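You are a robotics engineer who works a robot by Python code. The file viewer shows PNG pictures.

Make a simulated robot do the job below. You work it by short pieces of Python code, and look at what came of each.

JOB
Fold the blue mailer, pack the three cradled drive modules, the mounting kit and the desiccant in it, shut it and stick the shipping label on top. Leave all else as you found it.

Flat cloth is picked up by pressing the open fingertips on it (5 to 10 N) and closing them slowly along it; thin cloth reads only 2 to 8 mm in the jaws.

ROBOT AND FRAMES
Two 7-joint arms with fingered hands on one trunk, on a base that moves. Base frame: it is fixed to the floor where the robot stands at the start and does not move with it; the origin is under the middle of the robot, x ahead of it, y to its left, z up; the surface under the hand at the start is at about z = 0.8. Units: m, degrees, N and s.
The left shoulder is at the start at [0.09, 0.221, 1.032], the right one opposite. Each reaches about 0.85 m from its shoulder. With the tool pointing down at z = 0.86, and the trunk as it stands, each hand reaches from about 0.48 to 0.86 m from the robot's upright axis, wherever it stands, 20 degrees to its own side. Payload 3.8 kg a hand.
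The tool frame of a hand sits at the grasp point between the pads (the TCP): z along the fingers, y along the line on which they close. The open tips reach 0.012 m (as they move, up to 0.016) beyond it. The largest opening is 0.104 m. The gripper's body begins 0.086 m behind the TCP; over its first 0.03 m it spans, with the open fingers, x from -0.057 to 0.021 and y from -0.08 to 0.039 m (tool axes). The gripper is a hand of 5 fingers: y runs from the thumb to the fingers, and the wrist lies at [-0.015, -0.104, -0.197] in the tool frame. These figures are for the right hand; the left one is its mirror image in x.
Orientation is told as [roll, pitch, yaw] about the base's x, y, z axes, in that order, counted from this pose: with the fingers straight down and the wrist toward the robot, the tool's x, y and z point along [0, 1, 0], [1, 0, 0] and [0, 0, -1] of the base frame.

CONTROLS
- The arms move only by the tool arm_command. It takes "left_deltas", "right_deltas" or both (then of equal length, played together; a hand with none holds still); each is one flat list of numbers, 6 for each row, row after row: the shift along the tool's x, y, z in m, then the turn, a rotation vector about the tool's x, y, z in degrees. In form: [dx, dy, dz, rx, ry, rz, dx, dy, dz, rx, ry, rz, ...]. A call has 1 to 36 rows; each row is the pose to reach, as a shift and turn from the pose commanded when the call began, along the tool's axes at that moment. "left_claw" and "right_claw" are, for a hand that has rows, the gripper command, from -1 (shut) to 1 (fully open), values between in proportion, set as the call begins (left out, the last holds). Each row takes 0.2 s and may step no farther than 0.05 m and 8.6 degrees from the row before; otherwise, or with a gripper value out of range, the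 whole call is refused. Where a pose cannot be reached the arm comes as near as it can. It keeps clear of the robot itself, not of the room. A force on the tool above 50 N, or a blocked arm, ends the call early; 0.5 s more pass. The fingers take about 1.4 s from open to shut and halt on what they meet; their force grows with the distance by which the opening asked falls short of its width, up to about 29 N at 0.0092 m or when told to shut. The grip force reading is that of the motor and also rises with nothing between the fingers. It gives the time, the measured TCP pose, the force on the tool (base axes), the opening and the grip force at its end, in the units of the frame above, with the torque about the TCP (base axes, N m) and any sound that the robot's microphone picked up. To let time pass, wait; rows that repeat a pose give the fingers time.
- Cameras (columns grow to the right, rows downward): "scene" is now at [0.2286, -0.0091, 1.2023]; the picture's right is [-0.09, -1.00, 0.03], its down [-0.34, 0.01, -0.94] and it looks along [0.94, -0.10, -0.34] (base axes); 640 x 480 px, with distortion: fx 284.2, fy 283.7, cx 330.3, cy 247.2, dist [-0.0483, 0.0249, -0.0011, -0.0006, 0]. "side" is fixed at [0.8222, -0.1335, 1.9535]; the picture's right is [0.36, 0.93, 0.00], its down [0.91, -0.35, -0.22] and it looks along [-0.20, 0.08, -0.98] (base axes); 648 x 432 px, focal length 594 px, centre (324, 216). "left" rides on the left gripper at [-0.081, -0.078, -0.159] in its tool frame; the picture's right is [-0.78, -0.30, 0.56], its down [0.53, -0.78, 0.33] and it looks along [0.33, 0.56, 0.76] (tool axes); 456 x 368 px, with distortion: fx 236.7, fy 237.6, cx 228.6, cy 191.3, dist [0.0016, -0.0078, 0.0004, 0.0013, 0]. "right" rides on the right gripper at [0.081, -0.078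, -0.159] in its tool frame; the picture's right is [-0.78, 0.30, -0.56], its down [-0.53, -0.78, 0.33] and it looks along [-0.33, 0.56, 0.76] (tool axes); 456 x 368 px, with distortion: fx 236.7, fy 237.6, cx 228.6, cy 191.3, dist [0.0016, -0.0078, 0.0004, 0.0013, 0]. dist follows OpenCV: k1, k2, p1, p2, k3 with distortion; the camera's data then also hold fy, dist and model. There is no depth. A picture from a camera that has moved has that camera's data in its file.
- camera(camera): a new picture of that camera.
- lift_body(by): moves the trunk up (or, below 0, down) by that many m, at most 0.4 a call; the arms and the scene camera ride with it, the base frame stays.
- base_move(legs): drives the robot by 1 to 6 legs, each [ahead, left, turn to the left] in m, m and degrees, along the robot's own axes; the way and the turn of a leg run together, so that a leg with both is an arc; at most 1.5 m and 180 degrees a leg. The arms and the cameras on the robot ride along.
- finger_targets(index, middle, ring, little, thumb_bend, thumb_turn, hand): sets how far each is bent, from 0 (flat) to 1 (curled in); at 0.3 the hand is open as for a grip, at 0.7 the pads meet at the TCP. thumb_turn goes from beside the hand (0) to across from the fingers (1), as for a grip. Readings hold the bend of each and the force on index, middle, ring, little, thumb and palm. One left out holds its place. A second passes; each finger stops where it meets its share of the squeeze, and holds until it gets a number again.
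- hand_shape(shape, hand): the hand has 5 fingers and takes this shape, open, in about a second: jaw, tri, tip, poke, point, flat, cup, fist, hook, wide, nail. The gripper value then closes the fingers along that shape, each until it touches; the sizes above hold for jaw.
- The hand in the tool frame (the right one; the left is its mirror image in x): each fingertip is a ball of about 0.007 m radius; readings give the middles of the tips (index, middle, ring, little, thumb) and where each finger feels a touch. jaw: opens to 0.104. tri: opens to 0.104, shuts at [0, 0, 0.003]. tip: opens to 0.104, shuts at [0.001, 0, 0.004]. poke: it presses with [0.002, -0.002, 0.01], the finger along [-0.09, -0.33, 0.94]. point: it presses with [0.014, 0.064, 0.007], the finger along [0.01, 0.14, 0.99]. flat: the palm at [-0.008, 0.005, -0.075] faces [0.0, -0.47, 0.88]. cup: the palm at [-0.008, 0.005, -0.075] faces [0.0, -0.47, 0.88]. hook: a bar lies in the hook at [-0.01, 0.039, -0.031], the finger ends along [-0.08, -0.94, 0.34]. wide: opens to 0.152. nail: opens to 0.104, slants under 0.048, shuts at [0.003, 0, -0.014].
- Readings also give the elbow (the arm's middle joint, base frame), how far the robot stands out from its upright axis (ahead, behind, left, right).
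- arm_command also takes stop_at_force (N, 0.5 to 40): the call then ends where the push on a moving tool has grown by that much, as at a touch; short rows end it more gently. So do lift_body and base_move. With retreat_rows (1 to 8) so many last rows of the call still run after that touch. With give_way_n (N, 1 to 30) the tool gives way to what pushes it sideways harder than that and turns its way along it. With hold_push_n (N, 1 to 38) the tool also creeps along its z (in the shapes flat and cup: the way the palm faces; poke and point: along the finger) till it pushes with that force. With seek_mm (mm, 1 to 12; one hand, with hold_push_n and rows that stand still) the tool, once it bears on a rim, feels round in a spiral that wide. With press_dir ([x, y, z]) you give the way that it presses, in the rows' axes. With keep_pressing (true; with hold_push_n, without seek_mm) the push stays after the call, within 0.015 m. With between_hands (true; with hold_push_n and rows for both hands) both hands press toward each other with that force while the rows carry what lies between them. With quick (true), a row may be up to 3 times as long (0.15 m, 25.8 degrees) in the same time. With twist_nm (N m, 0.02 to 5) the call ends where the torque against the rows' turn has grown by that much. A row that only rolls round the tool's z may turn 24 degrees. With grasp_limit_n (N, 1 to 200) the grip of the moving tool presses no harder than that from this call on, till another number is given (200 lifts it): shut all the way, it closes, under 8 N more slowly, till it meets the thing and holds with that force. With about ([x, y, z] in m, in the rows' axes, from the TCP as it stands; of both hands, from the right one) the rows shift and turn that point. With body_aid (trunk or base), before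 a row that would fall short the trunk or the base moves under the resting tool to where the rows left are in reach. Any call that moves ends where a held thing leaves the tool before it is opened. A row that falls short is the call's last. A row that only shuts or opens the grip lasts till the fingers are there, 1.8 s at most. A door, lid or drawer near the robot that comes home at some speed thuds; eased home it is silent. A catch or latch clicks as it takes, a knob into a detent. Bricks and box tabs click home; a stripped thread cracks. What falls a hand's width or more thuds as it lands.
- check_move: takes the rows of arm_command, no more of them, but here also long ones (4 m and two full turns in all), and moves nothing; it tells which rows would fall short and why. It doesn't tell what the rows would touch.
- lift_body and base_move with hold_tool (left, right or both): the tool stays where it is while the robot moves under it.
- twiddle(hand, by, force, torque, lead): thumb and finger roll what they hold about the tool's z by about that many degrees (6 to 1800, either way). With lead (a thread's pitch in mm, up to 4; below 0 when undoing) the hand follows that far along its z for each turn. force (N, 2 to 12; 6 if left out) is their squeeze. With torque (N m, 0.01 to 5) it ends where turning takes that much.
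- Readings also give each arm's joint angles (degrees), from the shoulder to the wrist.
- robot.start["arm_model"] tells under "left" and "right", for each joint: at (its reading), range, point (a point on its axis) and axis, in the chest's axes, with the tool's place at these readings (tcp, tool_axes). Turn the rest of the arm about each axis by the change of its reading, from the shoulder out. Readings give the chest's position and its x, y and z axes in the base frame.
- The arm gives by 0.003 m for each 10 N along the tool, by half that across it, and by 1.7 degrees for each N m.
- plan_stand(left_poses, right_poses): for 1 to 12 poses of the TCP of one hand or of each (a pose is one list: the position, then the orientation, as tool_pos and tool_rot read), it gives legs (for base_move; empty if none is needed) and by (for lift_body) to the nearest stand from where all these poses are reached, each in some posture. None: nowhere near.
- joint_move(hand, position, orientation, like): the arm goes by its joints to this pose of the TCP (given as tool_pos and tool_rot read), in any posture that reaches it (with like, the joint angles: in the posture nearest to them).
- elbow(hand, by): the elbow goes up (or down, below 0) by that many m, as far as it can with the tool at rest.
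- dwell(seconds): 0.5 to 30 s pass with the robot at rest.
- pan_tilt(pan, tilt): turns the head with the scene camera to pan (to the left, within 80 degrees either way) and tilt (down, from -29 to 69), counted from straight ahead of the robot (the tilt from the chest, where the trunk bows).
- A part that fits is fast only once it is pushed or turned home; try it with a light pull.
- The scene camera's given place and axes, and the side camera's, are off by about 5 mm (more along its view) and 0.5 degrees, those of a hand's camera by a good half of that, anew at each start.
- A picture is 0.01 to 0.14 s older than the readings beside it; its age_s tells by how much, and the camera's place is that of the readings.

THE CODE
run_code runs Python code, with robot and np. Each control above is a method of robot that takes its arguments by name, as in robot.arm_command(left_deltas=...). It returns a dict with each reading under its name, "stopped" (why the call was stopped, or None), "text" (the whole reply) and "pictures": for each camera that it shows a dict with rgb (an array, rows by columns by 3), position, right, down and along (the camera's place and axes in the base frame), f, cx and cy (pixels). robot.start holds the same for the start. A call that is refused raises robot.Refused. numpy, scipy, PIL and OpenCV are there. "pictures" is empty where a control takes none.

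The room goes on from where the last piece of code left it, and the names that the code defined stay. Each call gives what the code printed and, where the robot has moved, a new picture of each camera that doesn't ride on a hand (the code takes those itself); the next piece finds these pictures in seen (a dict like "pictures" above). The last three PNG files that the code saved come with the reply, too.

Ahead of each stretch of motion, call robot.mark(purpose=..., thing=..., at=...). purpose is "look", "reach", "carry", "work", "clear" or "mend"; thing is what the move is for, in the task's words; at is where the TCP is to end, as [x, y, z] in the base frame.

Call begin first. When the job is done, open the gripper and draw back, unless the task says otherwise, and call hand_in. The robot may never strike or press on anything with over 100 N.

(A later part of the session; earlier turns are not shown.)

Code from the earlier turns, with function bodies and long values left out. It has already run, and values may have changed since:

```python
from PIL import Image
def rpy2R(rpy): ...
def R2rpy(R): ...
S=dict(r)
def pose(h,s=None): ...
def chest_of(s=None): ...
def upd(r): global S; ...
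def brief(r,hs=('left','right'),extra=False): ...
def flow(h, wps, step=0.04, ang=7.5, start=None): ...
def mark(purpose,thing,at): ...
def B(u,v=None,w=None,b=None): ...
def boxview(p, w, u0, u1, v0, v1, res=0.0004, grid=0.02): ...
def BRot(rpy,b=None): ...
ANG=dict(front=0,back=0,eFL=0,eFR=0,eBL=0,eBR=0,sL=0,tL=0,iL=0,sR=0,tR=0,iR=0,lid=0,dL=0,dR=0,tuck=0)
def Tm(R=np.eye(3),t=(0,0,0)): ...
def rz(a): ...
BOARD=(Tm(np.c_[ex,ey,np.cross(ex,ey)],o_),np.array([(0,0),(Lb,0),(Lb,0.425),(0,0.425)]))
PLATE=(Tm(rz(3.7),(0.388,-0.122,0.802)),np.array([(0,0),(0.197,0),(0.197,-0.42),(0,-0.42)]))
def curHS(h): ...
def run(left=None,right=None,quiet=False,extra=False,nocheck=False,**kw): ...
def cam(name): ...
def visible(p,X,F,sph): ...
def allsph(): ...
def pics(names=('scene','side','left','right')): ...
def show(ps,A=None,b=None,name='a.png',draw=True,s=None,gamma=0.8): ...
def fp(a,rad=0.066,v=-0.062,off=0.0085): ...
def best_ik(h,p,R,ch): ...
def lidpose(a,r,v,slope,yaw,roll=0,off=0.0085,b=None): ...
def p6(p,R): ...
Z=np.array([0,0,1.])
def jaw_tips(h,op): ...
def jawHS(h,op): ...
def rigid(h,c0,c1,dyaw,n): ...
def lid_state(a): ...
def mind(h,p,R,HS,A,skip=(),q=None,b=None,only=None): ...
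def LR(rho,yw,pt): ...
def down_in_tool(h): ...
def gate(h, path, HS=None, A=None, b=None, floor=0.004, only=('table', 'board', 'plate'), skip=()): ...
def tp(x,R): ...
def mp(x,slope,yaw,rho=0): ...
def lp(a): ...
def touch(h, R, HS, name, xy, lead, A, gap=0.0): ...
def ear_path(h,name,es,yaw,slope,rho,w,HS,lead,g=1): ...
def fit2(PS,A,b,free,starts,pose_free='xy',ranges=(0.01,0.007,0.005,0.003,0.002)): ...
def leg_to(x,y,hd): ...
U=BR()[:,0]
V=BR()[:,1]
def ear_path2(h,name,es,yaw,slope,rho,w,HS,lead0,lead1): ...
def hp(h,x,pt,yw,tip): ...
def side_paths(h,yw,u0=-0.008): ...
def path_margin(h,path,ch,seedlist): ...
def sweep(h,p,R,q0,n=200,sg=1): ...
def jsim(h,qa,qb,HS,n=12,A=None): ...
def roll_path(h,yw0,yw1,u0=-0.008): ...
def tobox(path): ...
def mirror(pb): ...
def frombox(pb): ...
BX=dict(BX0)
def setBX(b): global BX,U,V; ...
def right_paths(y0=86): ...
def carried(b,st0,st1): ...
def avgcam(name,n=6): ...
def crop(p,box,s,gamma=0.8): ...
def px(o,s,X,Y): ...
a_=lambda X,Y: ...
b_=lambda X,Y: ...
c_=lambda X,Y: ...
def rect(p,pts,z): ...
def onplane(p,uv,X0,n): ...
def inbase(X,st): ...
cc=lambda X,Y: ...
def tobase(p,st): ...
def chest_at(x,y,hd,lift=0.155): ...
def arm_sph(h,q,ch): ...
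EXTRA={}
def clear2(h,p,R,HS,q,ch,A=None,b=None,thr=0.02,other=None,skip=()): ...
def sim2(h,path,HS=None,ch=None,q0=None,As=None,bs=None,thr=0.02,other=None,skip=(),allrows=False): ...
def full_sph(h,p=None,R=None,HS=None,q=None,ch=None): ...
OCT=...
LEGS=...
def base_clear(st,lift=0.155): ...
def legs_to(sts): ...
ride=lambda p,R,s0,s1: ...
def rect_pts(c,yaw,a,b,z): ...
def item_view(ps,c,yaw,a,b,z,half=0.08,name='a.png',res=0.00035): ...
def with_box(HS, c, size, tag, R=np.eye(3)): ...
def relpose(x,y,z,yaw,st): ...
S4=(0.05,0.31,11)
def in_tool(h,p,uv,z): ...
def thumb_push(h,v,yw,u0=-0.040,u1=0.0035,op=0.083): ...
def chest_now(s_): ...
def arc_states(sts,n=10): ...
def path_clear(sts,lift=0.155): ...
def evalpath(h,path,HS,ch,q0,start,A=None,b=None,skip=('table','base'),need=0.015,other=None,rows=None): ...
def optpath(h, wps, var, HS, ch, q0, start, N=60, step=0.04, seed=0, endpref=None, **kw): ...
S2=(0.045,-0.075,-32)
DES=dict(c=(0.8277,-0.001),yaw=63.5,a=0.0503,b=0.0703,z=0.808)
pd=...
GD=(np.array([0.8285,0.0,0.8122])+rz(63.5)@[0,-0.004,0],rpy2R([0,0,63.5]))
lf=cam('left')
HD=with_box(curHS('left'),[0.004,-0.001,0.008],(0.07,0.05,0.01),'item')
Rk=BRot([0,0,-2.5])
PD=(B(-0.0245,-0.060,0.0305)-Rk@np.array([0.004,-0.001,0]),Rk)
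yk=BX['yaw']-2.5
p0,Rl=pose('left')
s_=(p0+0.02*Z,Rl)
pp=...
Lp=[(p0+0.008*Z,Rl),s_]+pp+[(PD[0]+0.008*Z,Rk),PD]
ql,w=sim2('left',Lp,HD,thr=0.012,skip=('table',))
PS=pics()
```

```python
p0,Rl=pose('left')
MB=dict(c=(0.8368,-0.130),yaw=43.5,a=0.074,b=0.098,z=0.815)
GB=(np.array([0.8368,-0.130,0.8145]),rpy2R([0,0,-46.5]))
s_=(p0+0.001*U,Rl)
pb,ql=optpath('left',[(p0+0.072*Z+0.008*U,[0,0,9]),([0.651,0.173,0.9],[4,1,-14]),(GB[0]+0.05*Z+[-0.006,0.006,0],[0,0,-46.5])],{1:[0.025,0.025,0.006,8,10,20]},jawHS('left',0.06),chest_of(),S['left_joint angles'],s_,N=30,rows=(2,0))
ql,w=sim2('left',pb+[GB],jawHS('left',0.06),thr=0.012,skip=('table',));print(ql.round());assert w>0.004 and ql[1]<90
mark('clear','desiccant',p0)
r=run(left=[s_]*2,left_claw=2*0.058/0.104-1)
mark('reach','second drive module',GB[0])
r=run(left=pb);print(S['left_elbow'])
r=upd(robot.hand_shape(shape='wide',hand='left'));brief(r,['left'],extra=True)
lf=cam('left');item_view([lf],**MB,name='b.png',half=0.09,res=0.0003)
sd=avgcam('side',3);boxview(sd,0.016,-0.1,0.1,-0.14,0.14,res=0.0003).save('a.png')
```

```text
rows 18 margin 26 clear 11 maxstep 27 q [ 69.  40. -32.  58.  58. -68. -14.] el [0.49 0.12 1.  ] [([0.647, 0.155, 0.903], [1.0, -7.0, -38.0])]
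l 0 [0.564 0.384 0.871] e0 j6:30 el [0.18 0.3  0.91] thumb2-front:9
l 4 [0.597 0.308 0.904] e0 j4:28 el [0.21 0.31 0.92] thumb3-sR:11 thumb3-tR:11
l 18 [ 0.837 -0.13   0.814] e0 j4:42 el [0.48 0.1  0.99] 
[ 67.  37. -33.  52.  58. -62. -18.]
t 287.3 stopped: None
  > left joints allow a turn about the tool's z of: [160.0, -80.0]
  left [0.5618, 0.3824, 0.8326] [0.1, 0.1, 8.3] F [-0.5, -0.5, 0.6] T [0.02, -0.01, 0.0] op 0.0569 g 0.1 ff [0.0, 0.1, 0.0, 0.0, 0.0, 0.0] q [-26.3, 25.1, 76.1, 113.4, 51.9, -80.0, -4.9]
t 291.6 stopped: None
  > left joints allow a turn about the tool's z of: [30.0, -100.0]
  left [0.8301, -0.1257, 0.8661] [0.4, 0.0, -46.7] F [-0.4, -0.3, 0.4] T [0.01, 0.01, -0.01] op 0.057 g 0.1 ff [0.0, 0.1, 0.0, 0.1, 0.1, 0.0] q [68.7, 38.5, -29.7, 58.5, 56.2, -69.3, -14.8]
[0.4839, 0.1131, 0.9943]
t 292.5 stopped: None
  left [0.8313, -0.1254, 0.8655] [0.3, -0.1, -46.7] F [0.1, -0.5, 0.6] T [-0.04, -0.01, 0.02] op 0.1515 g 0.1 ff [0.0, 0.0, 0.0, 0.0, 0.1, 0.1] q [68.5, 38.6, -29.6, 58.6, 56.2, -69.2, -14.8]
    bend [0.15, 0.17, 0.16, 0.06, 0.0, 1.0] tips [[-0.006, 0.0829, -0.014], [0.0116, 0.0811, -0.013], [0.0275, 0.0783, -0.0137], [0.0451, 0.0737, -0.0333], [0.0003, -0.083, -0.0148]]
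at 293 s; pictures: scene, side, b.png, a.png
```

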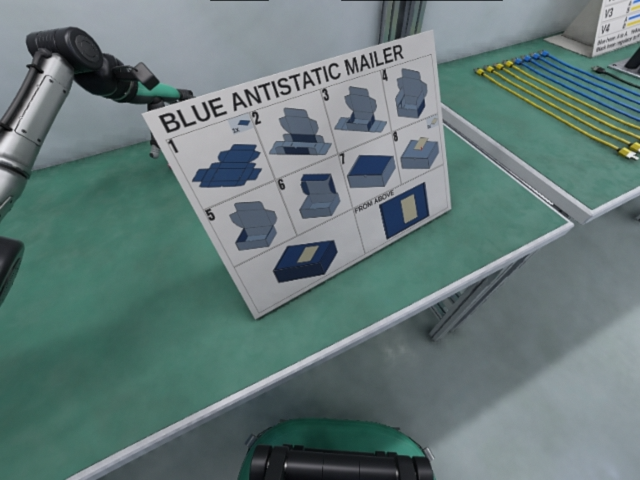

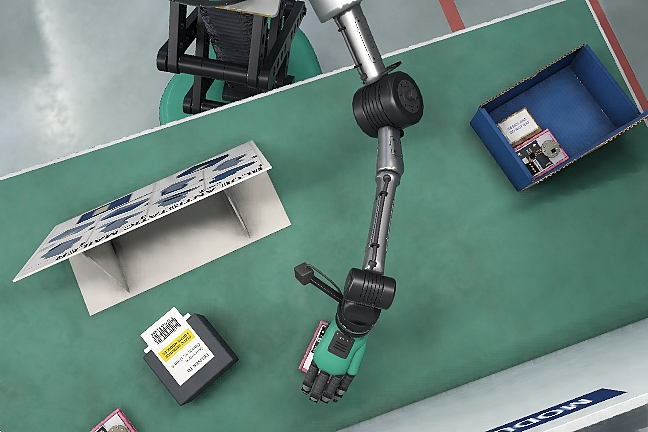

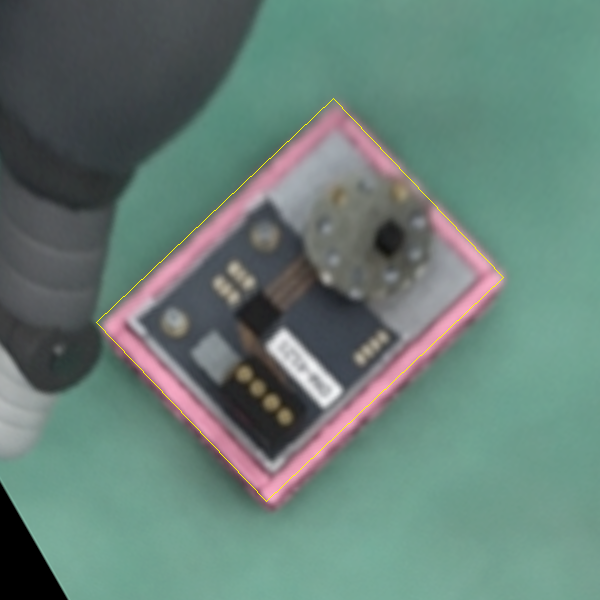

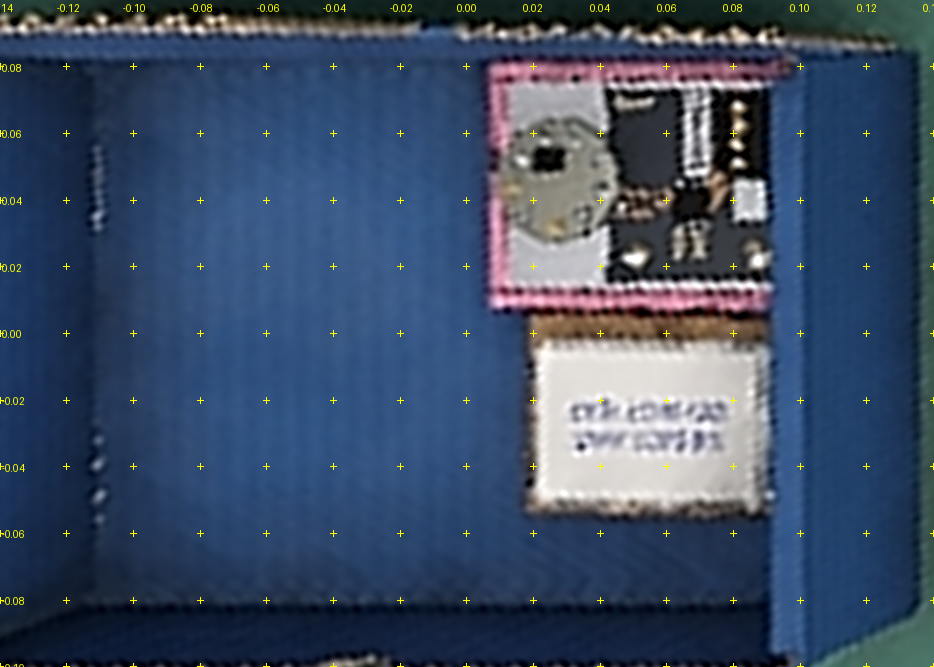

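```python
import inspect
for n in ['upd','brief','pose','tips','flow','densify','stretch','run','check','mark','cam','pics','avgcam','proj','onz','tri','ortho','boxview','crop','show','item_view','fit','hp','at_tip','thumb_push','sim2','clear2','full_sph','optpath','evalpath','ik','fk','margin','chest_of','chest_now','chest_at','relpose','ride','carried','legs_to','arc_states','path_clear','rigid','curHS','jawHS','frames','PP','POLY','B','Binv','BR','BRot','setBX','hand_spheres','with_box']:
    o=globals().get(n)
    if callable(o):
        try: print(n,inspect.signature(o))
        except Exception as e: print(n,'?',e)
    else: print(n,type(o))
print(brief(S) if False else '')
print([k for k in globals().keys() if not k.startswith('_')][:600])
```

```text
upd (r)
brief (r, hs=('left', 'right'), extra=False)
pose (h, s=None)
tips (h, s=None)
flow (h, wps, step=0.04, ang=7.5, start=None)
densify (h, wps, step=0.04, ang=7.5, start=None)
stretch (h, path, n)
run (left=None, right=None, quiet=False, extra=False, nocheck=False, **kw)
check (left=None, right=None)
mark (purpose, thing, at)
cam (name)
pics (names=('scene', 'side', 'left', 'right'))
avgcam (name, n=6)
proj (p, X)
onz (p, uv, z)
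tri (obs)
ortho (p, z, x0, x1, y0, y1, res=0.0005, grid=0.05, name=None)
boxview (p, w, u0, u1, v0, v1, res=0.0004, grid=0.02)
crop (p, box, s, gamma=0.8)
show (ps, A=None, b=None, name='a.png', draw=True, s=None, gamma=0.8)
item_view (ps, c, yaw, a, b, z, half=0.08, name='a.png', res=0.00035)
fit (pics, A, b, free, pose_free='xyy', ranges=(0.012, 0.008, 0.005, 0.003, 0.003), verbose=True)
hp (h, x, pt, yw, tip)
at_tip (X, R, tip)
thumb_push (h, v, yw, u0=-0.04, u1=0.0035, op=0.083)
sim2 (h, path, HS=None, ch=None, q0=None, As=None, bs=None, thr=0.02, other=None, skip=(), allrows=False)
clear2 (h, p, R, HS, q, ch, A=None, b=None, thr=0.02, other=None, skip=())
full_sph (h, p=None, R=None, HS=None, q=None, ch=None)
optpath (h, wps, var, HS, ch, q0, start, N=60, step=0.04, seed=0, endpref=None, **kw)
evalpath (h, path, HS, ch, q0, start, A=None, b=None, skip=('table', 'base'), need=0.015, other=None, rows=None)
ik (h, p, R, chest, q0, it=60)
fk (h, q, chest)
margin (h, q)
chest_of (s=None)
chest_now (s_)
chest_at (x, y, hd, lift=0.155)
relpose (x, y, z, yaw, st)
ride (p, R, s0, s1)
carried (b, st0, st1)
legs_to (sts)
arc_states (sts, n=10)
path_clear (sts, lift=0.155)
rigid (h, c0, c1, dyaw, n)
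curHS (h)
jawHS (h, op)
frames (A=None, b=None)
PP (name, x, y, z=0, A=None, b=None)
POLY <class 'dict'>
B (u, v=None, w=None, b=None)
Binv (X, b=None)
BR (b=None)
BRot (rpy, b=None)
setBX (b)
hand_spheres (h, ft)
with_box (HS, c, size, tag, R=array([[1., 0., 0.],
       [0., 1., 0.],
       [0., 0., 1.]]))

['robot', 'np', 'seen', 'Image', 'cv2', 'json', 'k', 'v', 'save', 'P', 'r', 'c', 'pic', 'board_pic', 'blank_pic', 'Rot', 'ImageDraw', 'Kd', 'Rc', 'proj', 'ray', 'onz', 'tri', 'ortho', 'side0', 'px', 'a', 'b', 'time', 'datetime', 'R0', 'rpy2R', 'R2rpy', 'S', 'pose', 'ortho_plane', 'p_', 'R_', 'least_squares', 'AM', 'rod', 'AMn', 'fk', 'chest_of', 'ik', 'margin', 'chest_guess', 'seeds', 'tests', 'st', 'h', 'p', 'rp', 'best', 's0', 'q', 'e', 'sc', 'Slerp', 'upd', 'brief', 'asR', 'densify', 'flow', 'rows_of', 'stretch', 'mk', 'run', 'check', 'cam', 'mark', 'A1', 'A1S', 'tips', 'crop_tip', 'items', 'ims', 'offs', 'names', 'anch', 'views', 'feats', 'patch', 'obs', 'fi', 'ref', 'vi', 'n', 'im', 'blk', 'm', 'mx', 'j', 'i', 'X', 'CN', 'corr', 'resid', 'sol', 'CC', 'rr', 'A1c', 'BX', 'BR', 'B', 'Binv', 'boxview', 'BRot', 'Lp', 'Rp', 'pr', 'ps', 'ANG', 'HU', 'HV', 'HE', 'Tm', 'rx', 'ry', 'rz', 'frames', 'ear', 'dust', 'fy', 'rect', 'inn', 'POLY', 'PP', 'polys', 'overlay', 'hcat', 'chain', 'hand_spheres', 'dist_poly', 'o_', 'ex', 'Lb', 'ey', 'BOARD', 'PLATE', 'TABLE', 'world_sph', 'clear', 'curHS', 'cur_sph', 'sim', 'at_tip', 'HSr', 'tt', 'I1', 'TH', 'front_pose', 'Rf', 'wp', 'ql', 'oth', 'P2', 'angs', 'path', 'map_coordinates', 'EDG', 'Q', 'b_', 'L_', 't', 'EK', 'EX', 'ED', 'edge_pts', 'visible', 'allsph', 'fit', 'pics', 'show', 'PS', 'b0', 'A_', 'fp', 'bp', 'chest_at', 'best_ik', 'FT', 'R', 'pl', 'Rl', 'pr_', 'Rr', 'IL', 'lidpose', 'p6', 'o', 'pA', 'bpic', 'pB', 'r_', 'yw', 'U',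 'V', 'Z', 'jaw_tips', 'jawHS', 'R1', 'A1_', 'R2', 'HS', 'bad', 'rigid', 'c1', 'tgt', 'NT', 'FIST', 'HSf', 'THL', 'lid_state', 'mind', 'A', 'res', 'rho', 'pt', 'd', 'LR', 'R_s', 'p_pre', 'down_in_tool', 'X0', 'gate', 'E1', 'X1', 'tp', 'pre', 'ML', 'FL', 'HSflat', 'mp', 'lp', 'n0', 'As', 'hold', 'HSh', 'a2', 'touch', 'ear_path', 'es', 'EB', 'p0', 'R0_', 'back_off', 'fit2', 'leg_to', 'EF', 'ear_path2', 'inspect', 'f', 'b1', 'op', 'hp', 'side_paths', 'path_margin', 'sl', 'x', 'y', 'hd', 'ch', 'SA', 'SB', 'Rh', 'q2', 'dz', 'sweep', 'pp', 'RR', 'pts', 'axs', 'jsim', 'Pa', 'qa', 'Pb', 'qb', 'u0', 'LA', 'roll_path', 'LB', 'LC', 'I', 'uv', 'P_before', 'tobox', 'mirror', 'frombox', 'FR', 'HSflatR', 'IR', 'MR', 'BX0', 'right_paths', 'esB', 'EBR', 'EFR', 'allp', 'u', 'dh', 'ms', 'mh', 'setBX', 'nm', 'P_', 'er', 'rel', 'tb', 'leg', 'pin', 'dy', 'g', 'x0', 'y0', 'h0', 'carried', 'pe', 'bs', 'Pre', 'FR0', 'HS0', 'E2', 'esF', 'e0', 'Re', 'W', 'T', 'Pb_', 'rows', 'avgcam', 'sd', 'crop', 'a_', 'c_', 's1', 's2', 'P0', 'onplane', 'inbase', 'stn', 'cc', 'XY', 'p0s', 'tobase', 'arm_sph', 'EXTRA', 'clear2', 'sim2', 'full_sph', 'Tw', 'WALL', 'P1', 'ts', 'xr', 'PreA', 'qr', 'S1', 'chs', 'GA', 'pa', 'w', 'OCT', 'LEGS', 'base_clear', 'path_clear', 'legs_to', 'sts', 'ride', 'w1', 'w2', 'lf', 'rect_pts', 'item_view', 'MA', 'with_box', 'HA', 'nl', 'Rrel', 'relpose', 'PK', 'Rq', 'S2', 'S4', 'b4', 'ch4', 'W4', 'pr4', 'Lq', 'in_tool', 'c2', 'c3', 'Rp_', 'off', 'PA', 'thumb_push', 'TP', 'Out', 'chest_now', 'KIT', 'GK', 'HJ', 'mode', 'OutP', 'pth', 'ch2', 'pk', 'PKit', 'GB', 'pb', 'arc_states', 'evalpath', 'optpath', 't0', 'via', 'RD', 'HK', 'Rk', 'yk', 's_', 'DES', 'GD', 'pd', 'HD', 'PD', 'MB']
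at 293 s; pictures: none, as the robot has not moved
```

```python
PS=pics()
print(brief(S,extra=True))
for n in ['scene','side','left']:
    Image.fromarray(PS[n]['rgb']).resize((PS[n]['rgb'].shape[1]*2,PS[n]['rgb'].shape[0]*2),Image.LANCZOS).save(n+'.png')
print(MB,GB,S2,S4,BX)
print(EXTRA)
```

```text
t 292.5 stopped: None
  left [0.8313, -0.1254, 0.8655] [0.3, -0.1, -46.7] F [0.1, -0.5, 0.6] T [-0.04, -0.01, 0.02] op 0.1515 g 0.1 ff [0.0, 0.0, 0.0, 0.0, 0.1, 0.1] q [68.5, 38.6, -29.6, 58.6, 56.2, -69.2, -14.8]
    bend [0.15, 0.17, 0.16, 0.06, 0.0, 1.0] tips [[-0.006, 0.0829, -0.014], [0.0116, 0.0811, -0.013], [0.0275, 0.0783, -0.0137], [0.0451, 0.0737, -0.0333], [0.0003, -0.083, -0.0148]]
  right [0.3351, -0.6739, 1.1997] [0.2, -55.2, -35.5] F [-0.2, 0.8, -0.7] T [-0.03, 0.01, 0.02] op 0.0326 g 0.1 ff [0.0, 0.0, 0.0, 0.1, 0.1, 0.1] q [60.4, 94.0, -26.9, 125.2, 32.6, -40.0, 66.6]
    bend [0.58, 0.58, 0.58, 0.58, 0.56, 1.0] tips [[0.0061, 0.0218, 0.0045], [-0.0113, 0.0217, 0.0043], [-0.0276, 0.0239, 0.0004], [-0.0419, 0.0253, -0.012], [-0.0001, -0.023, 0.0016]]
None
Traceback (most recent call last):
  File "code150", line 5, in <module>
    Image.fromarray(PS[n]['rgb']).resize((PS[n]['rgb'].shape[1]*2,PS[n]['rgb'].shape[0]*2),Image.LANCZOS).save(n+'.png')
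                    ~~^^^
TypeError: list indices must be integers or slices, not str
at 293 s; pictures: none, as the robot has not moved
```

```python
for n,p in zip(['scene','side','left'],PS):
    Image.fromarray(p['rgb']).resize((p['rgb'].shape[1]*2,p['rgb'].shape[0]*2),Image.LANCZOS).save(n+'.png')
print(MB,GB,S2,S4,BX)
print(EXTRA)
```

```text
{'c': (0.8368, -0.13), 'yaw': 43.5, 'a': 0.074, 'b': 0.098, 'z': 0.815} (array([ 0.8368, -0.13  ,  0.8145]), array([[ 0.7254,  0.6884,  0.    ],
       [ 0.6884, -0.7254,  0.    ],
       [ 0.    ,  0.    , -1.    ]])) (0.045, -0.075, -32) (0.05, 0.31, 11) {'c': array([0.5752, 0.4489, 0.801 ]), 'yaw': np.float64(10.407588976973027)}
{}
at 293 s; pictures: scene.png, side.png, left.png
```

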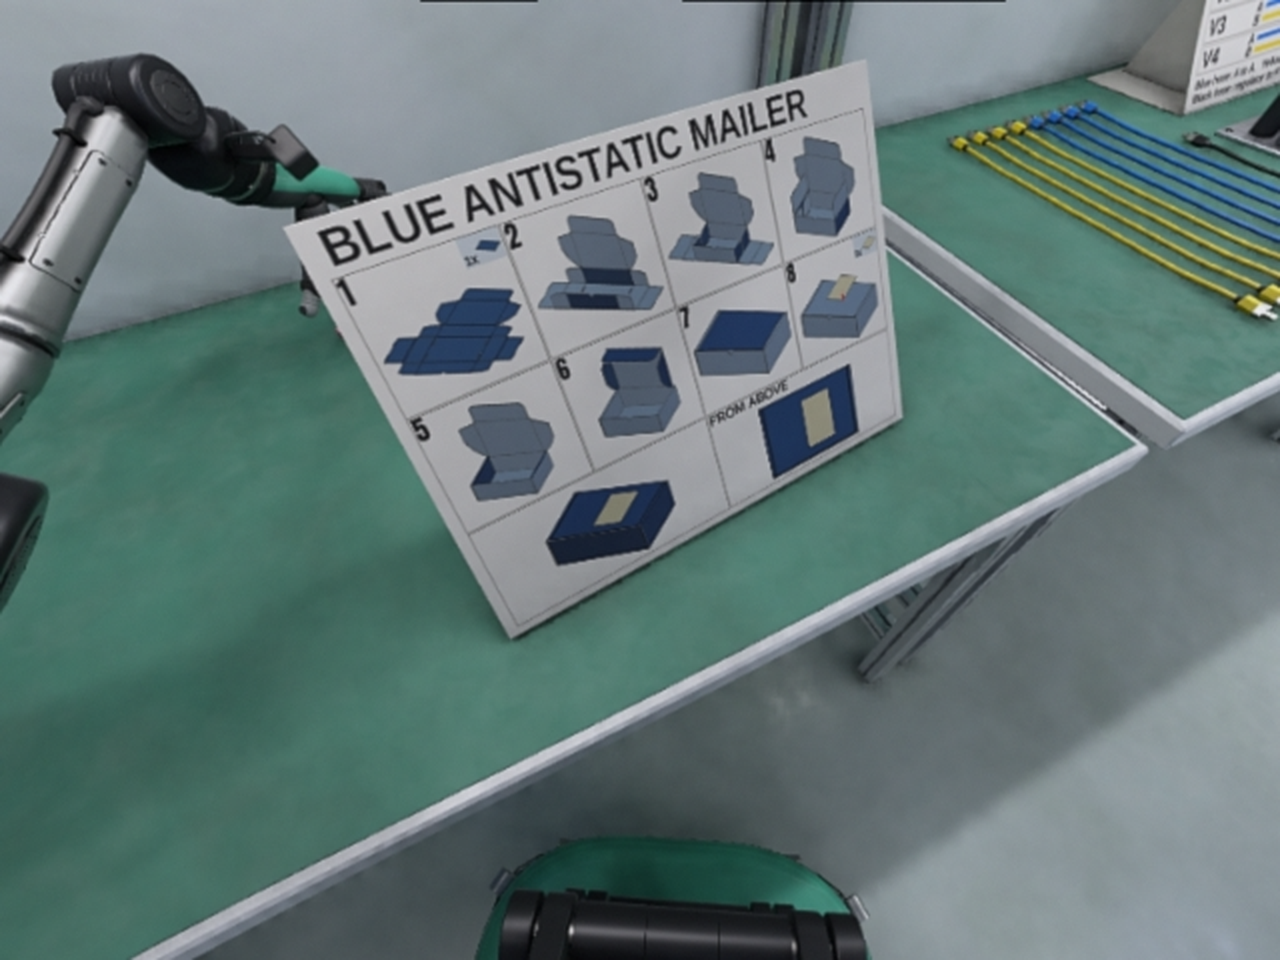

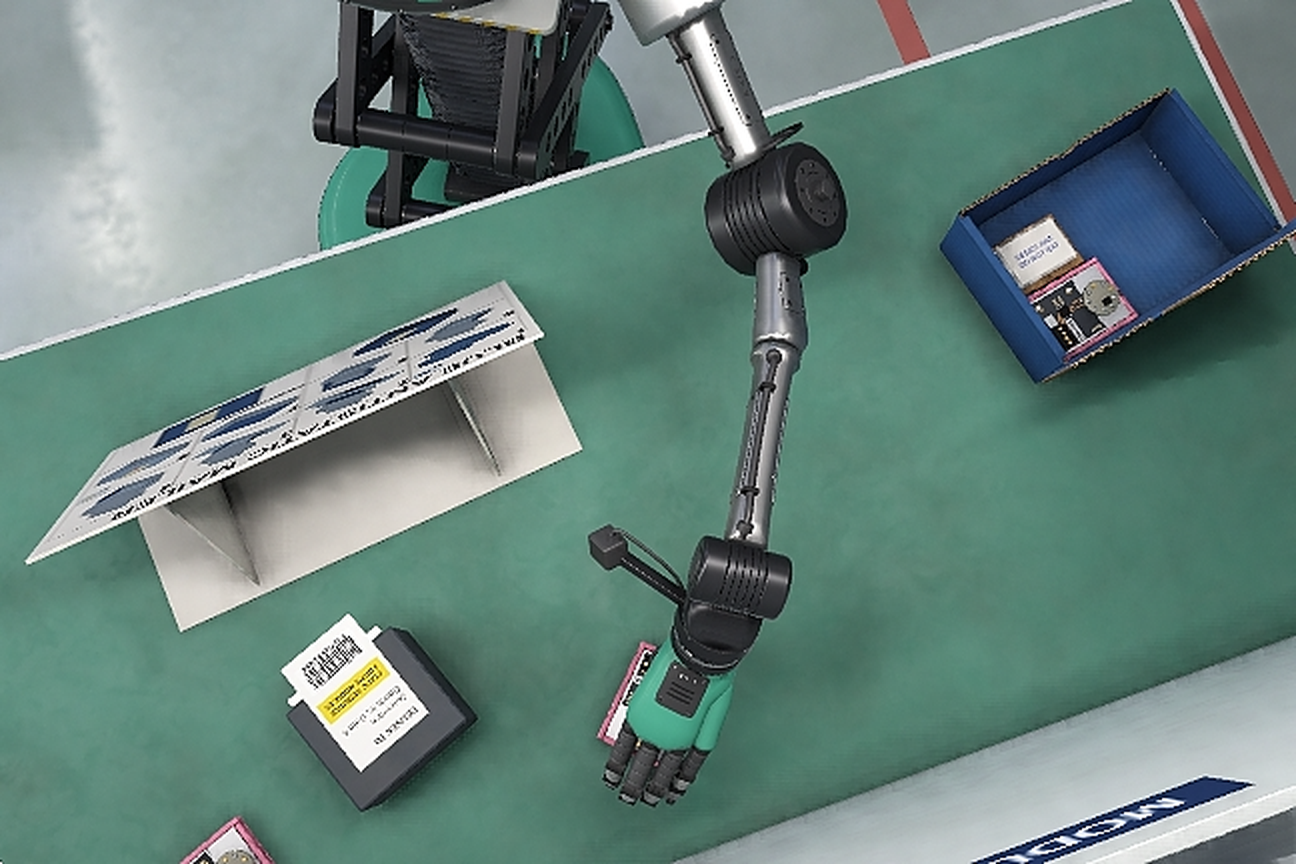

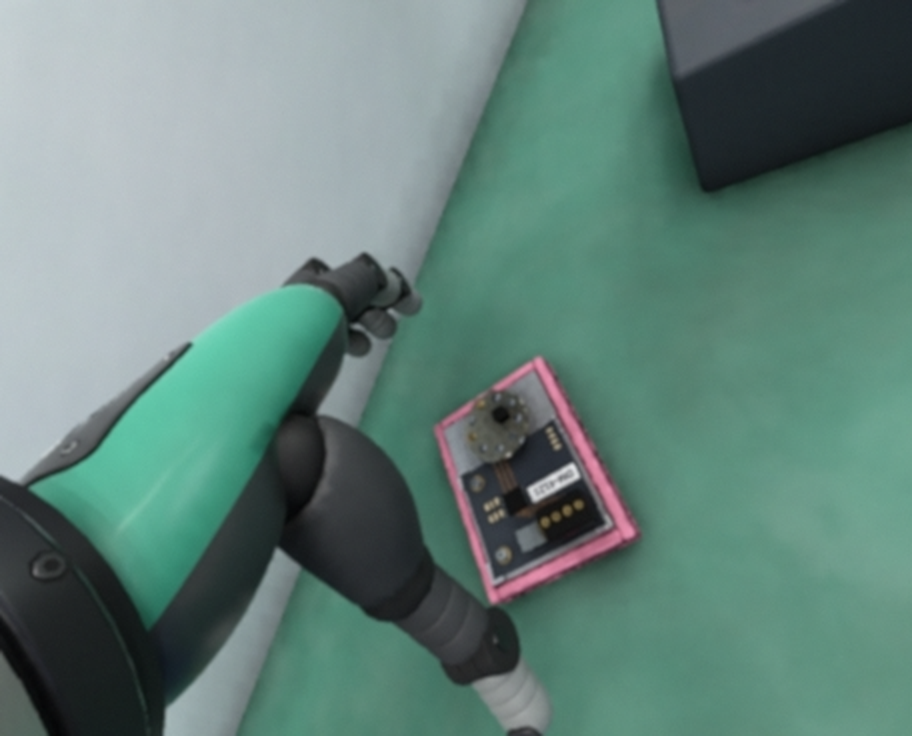

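```python
GB=(np.array([0.8364,-0.1302,0.8145]),rpy2R([0,0,-46.5]))
mark('reach','drive module B',GB[0])
path=flow('left',[GB],step=0.018)
print(len(path))
r=run(left=path,left_claw=0.62,extra=True)
p=cam('left');Image.fromarray(p['rgb']).resize((912,736),Image.LANCZOS).save('left.png')
```

```text
3
t 293.6 stopped: None
  > left joints allow a turn about the tool's z of: [20.0, -90.0]
  left [0.8359, -0.1307, 0.8129] [-0.3, -0.1, -46.7] F [0.6, 0.1, 0.4] T [0.0, 0.04, 0.01] op 0.1272 g 0.5 ff [0.0, 0.0, 0.0, 0.0, 0.0, 0.0] q [66.1, 35.7, -29.6, 52.4, 56.1, -63.2, -18.4]
    bend [0.25, 0.25, 0.24, 0.21, 0.0, 1.0] tips [[-0.0055, 0.0693, -0.0033], [0.0108, 0.0682, -0.0024], [0.0272, 0.0689, -0.0051], [0.0429, 0.0631, -0.0239], [0.0005, -0.0721, -0.0063]]
at 294 s; pictures: scene, side, left.png
```

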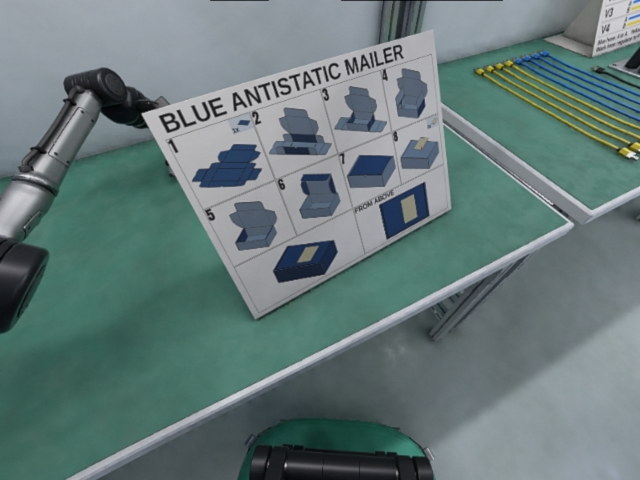

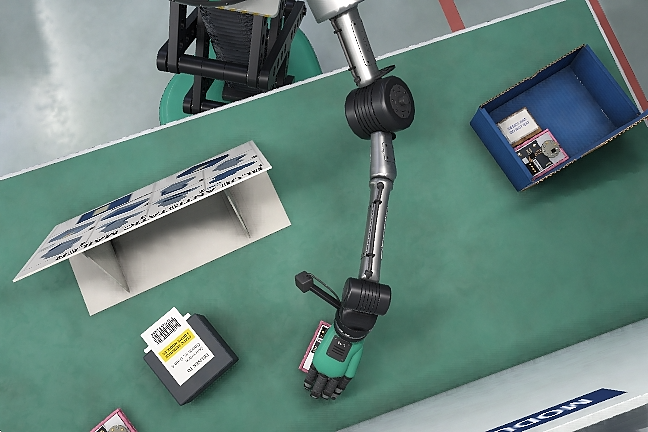

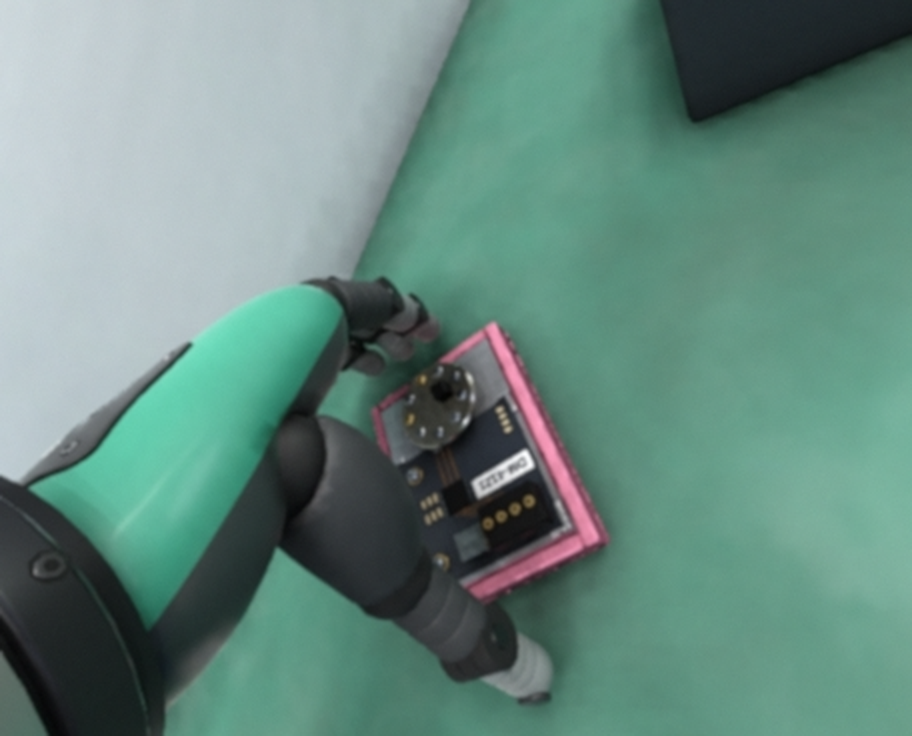

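```python
g=(np.array([0.8361,-0.1304,0.8142]),GB[1])
r=run(left=[g,g,g],left_claw=-1,grasp_limit_n=14,extra=True)
p=cam('left');Image.fromarray(p['rgb']).resize((912,736),Image.LANCZOS).save('left.png')
```

```text
t 294.7 stopped: None
  > left joints allow a turn about the tool's z of: [20.0, -90.0]
  left [0.836, -0.1298, 0.8148] [0.1, 0.0, -46.1] F [-0.5, 0.5, -0.1] T [-0.03, -0.02, 0.01] op 0.1014 g 0.0 ff [0.8, 0.0, 0.1, 0.0, 1.3, 0.1] q [66.2, 35.7, -29.9, 52.9, 55.4, -63.2, -17.4]
    bend [0.32, 0.33, 0.35, 0.46, 0.33, 0.97] tips [[-0.0056, 0.0549, 0.0042], [0.0108, 0.0544, 0.0041], [0.0269, 0.0531, -0.0002], [0.0423, 0.0397, -0.0117], [0.0003, -0.0594, 0.0025]]
at 295 s; pictures: scene, side, left.png
```

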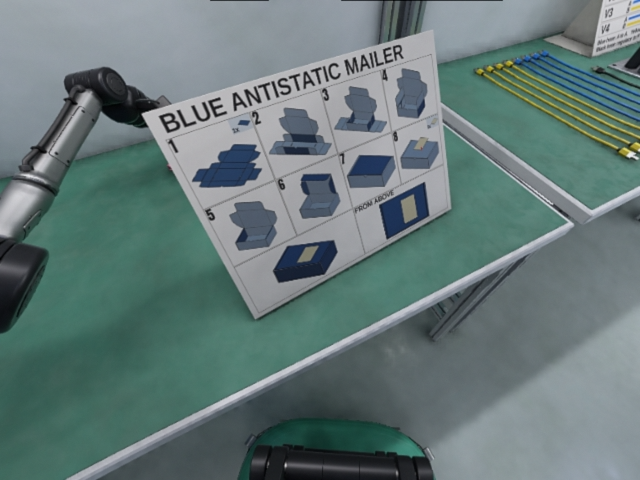

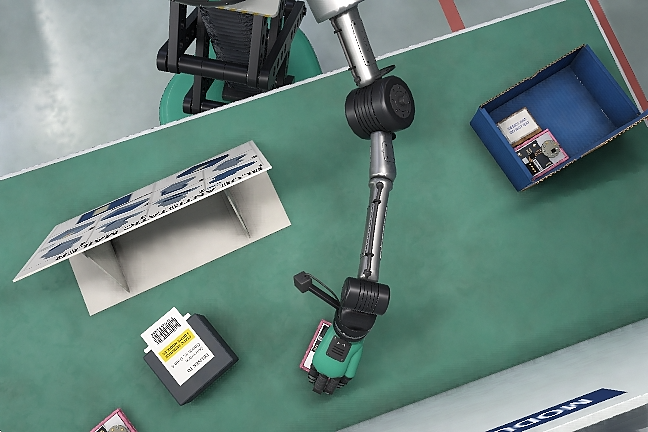

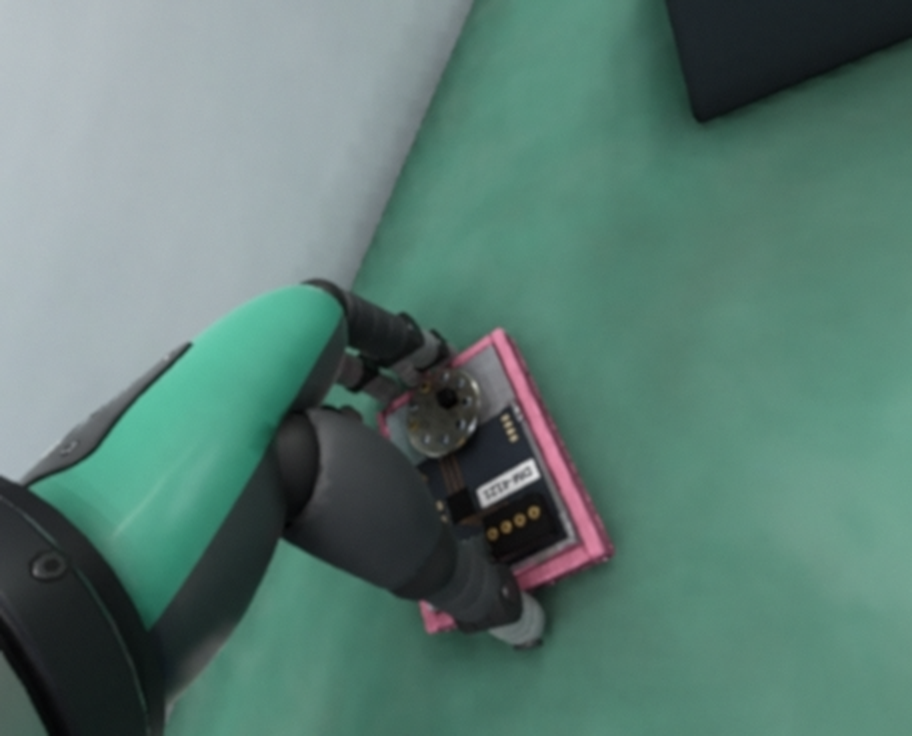

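```python
g=(np.array([0.8361,-0.1304,0.8142]),GB[1])
r=run(left=[g,g,g],extra=True)
```

```text
t 295.8 stopped: None
  > left joints allow a turn about the tool's z of: [20.0, -90.0]
  left [0.8356, -0.131, 0.8143] [0.3, 0.2, -46.6] F [0.6, 0.1, 2.1] T [0.12, 0.12, 0.02] op 0.094 g 13.9 ff [6.6, 5.3, 2.2, 0.0, 14.3, 0.0] q [66.5, 35.5, -30.0, 52.4, 55.6, -63.5, -18.2]
    bend [0.35, 0.36, 0.36, 0.42, 0.32, 0.98] tips [[-0.0059, 0.0523, 0.0048], [0.0103, 0.0515, 0.0034], [0.0269, 0.0501, 0.0004], [0.0421, 0.0449, -0.0126], [0.0005, -0.0575, 0.0022]]
at 296 s; pictures: scene, side
```

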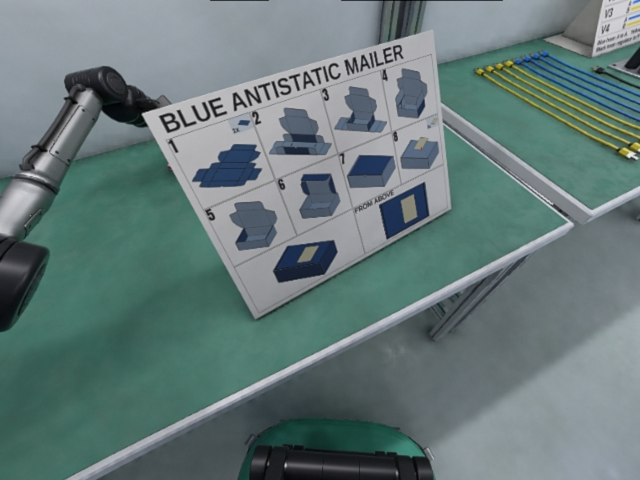

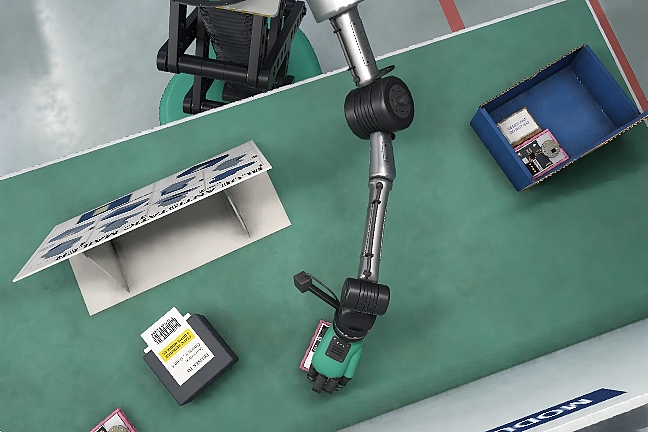

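```python
print(BOARD,PLATE,OCT,LEGS,ANG)
print(S['robot x, y, heading'],chest_of())
```

```text
(array([[ 0.4993,  0.0688,  0.8637,  0.388 ],
       [ 0.0399, -0.9976,  0.0563, -0.122 ],
       [ 0.8655,  0.0064, -0.5009,  0.8   ],
       [ 0.    ,  0.    ,  0.    ,  1.    ]]), array([[0.    , 0.    ],
       [0.3004, 0.    ],
       [0.3004, 0.425 ],
       [0.    , 0.425 ]])) (array([[ 0.9979, -0.0645,  0.    ,  0.388 ],
       [ 0.0645,  0.9979,  0.    , -0.122 ],
       [ 0.    ,  0.    ,  1.    ,  0.802 ],
       [ 0.    ,  0.    ,  0.    ,  1.    ]]), array([[ 0.   ,  0.   ],
       [ 0.197,  0.   ],
       [ 0.197, -0.42 ],
       [ 0.   , -0.42 ]])) [[ 0.27  -0.2  ]
 [ 0.27   0.2  ]
 [ 0.15   0.325]
 [ 0.     0.29 ]
 [-0.2    0.2  ]
 [-0.35   0.08 ]
 [-0.35  -0.08 ]
 [-0.2   -0.2  ]
 [ 0.    -0.29 ]
 [ 0.15  -0.325]] [(0.354, 0.626), (0.354, 0.666), (0.39399999999999996, 0.626), (0.39399999999999996, 0.666), (0.554, 0.626), (0.554, 0.666), (0.754, 0.626), (0.754, 0.666), (0.306, -0.7), (0.306, -0.74), (0.346, -0.7), (0.346, -0.74), (0.506, -0.7), (0.506, -0.74), (0.706, -0.7), (0.706, -0.74)] {'front': 88.5, 'back': 84.5, 'eFL': 90, 'eFR': 90, 'eBL': 90, 'eBR': 90, 'sL': 90, 'tL': 90, 'iL': 90, 'sR': 90, 'tR': 90, 'iR': 90, 'lid': 2, 'dL': 11, 'dR': 0, 'tuck': 0}
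[0.0392, -0.0691, -32.2] (array([ 0.0631, -0.0828,  1.11  ]), array([[ 0.8307,  0.5323,  0.1632],
       [-0.5222,  0.8466, -0.1027],
       [-0.1928,  0.0001,  0.9812]]))
at 296 s; pictures: none, as the robot has not moved
```

```python
HB=with_box(curHS('left'),np.array([0,-0.002,0.003]),(0.074,0.098,0.02),'B')
st2=list(S['robot x, y, heading']);S3=(0.05,-0.31,12)
# dispenser as an obstacle
dc=np.array([[0.686,-0.327],[0.787,-0.291],[0.825,-0.403],[0.724,-0.439]])
EXTRA['disp']=(Tm(np.eye(3),(0,0,0.878)),np.array([[0.655,-0.35],[0.686,-0.327],[0.787,-0.291],[0.825,-0.403],[0.724,-0.44],[0.685,-0.43]]))
RDL=relpose(0.47,0.40,0.95,-10,st2);print(RDL[0])
pl=flow('left',[(GB[0]+[0,0,0.03],GB[1]),(GB[0]+[-0.035,0.03,0.085],rpy2R([0,0,-45])),RDL],step=0.04)
ql,_=sim2('left',pl,HB,skip=('table',));print(len(pl),ql.round())
path_clear([S3],0.07)
sts=arc_states([S3],10);pr0=pose('right');qr0=S['right_joint angles']
sim2('left',[ride(*RDL,st2,s_) for s_ in sts],HB,[chest_now(s_) for s_ in sts],ql,thr=0.04)
sim2('right',[ride(*pr0,st2,s_) for s_ in sts],None,[chest_now(s_) for s_ in sts],qr0,thr=0.04)
GC=(np.array([0.842,-0.557,0.8145]),rpy2R([0,0,19.5]))
for s3 in [S3,(0.05,-0.34,14),(0.05,-0.33,8),(0.06,-0.3,4),(0.05,-0.36,18)]:
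    ch3=chest_now(s3);print(s3,path_clear([s3],0.07))
    for q0 in ([60,60,-27,70,33,-40,20],):
        sim2('right',[(GC[0]+[0,0,0.06],GC[1]),GC],jawHS('right',0.1),ch3,q0,thr=0.05,skip=('table',),allrows=True)
```

```text
[0.6501 0.0189 0.95  ]
l 7 [0.65  0.019 0.95 ] e0 j4:26 el [0.37 0.32 1.02] 
8 [  0.  71.  30. 118.  75. -78.   8.]
leg clearance 0.111, knee to table edge 0.027
l 9 [0.427 0.179 0.95 ] e0 j4:26 el [0.02 0.2  1.02] 
r 9 [ 0.684 -0.537  1.2  ] e0 j4:19 el [ 0.23 -0.79  1.13] 
leg clearance 0.111, knee to table edge 0.027
(0.05, -0.31, 12) [0.1113 0.0268]
r 0 [ 0.842 -0.557  0.874] e0 j4:35 el [ 0.42 -0.62  1.03] forearm-board:36 little2-wall:41
r 1 [ 0.842 -0.557  0.814] e0 j4:31 el [ 0.42 -0.62  1.01] forearm-board:28 little2-wall:41
leg clearance 0.087, knee to table edge 0.023
(0.05, -0.34, 14) [0.0869 0.0229]
r 0 [ 0.842 -0.557  0.874] e0 j4:41 el [ 0.43 -0.65  1.02] forearm-board:52 little2-wall:41
r 1 [ 0.842 -0.557  0.814] e0 j4:37 el [ 0.42 -0.65  1.  ] forearm-board:47 little2-wall:41
leg clearance 0.093, knee to table edge 0.032
(0.05, -0.33, 8) [0.0929 0.0321]
r 0 [ 0.842 -0.557  0.874] e0 j4:27 el [ 0.42 -0.62  1.04] forearm-board:35 little2-wall:41
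r 1 [ 0.842 -0.557  0.814] e0 j4:22 el [ 0.42 -0.61  1.02] forearm-board:25 little2-wall:41
leg clearance 0.113, knee to table edge 0.030
(0.06, -0.3, 4) [0.1134 0.0304]
r 0 [ 0.842 -0.557  0.874] e0 j4:20 el [ 0.42 -0.6   1.05] forearm-board:20 little2-wall:41
r 1 [ 0.842 -0.557  0.814] e0 j4:12 el [ 0.42 -0.58  1.04] forearm-board:5 little2-wall:41
leg clearance 0.078, knee to table edge 0.018
(0.05, -0.36, 18) [0.0782 0.0176]
r 0 [ 0.842 -0.557  0.874] e0 j4:48 el [ 0.43 -0.68  1.02] forearm-board:64 little2-wall:41
r 1 [ 0.842 -0.557  0.814] e0 j4:45 el [ 0.43 -0.67  1.  ] forearm-board:63 little2-wall:41
at 296 s; pictures: none, as the robot has not moved
```

```python
S3=(0.04,-0.345,15);path_clear([S3],0.07);ch3=chest_now(S3)
sts=arc_states([S3],10)
sim2('left',[ride(*RDL,st2,s_) for s_ in sts],HB,[chest_now(s_) for s_ in sts],ql,thr=0.04)
sim2('right',[ride(*pr0,st2,s_) for s_ in sts],None,[chest_now(s_) for s_ in sts],qr0,thr=0.04)
pr3=ride(*pr0,st2,S3);print(pr3[0],R2rpy(pr3[1]))
HC0=jawHS('right',0.1)
pth,qe=optpath('right',[((0.80,-0.62,1.08),(0,-35,20)),((0.835,-0.575,0.95),(0,-10,20)),(GC[0]+[0,0,0.055],(0,0,19.5))],{0:np.array([0.05,0.06,0.06,10,15,15]),1:np.array([0.015,0.03,0.03,5,8,8])},HC0,ch3,qr0,pr3,N=40,need=0.02)
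sim2('right',pth,HC0,ch3,qr0,thr=0.03,skip=('table',),allrows=True)
```

```text
leg clearance 0.088, knee to table edge 0.031
l 9 [0.39  0.163 0.95 ] e0 j4:26 el [-0.02  0.16  1.02] 
r 9 [ 0.685 -0.539  1.2  ] e0 j4:19 el [ 0.25 -0.82  1.13] 
[ 0.6846 -0.5389  1.1997] [  0.2 -55.2  11.7]
rows 10 margin 27 clear 20 maxstep 16 q [ 79.  41. -47.  47.  63. -62.  -8.] el [ 0.42 -0.65  1.03] [([0.765, -0.563, 1.127], [6.0, -36.0, 12.0]), ([0.844, -0.55, 0.936], [0.0, -11.0, 27.0])]
r 0 [ 0.715 -0.551  1.178] e0 j4:27 el [ 0.27 -0.81  1.1 ] 
r 1 [ 0.744 -0.56   1.152] e0 j4:36 el [ 0.3  -0.8   1.08] 
r 2 [ 0.767 -0.563  1.123] e0 j4:45 el [ 0.33 -0.78  1.07] 
r 3 [ 0.789 -0.562  1.09 ] e0 j4:53 el [ 0.35 -0.76  1.06] 
r 4 [ 0.808 -0.558  1.056] e0 j4:60 el [ 0.37 -0.74  1.05] 
r 5 [ 0.825 -0.555  1.02 ] e0 j6:59 el [ 0.38 -0.72  1.04] 
r 6 [ 0.837 -0.552  0.983] e0 j4:57 el [ 0.4  -0.7   1.04] ring3-wall:53
r 7 [ 0.844 -0.55   0.944] e0 j4:49 el [ 0.41 -0.68  1.04] little3-wall:44
r 8 [ 0.844 -0.551  0.907] e0 j4:44 el [ 0.42 -0.67  1.03] little2-wall:41
r 9 [ 0.842 -0.557  0.87 ] e0 j4:37 el [ 0.42 -0.65  1.03] forearm-board:51 little2-wall:41
at 296 s; pictures: none, as the robot has not moved
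```

```python
mark('carry','drive module B',RDL[0])
r=run(left=pl,extra=True)
p=cam('left');Image.fromarray(p['rgb']).resize((912,736),Image.LANCZOS).save('left.png')
```

```text
t 296.9 stopped: stopped in row 3 (left hand): the held thing left the tool; the commanded pose is now the measured one
  > left joints allow a turn about the tool's z of: [30.0, -100.0]
  > stopped in row 3 (left hand): the held thing left the tool; the commanded pose is now the measured one
  left [0.8286, -0.1234, 0.8696] [0.0, -0.3, -46.1] F [-0.4, -1.3, -0.5] T [0.0, 0.0, 0.04] op 0.0766 g 0.0 ff [0.1, 0.0, 0.0, 0.0, 0.0, 0.0] q [67.2, 39.4, -28.1, 61.0, 55.7, -70.2, -13.5]
    bend [0.39, 0.48, 0.43, 0.48, 0.38, 0.99] tips [[-0.0065, 0.0469, 0.004], [0.0114, 0.0353, 0.0039], [0.0276, 0.0429, -0.0003], [0.0412, 0.036, -0.0118], [-0.0003, -0.0486, 0.0035]]
at 297 s; pictures: scene, side, left.png
```

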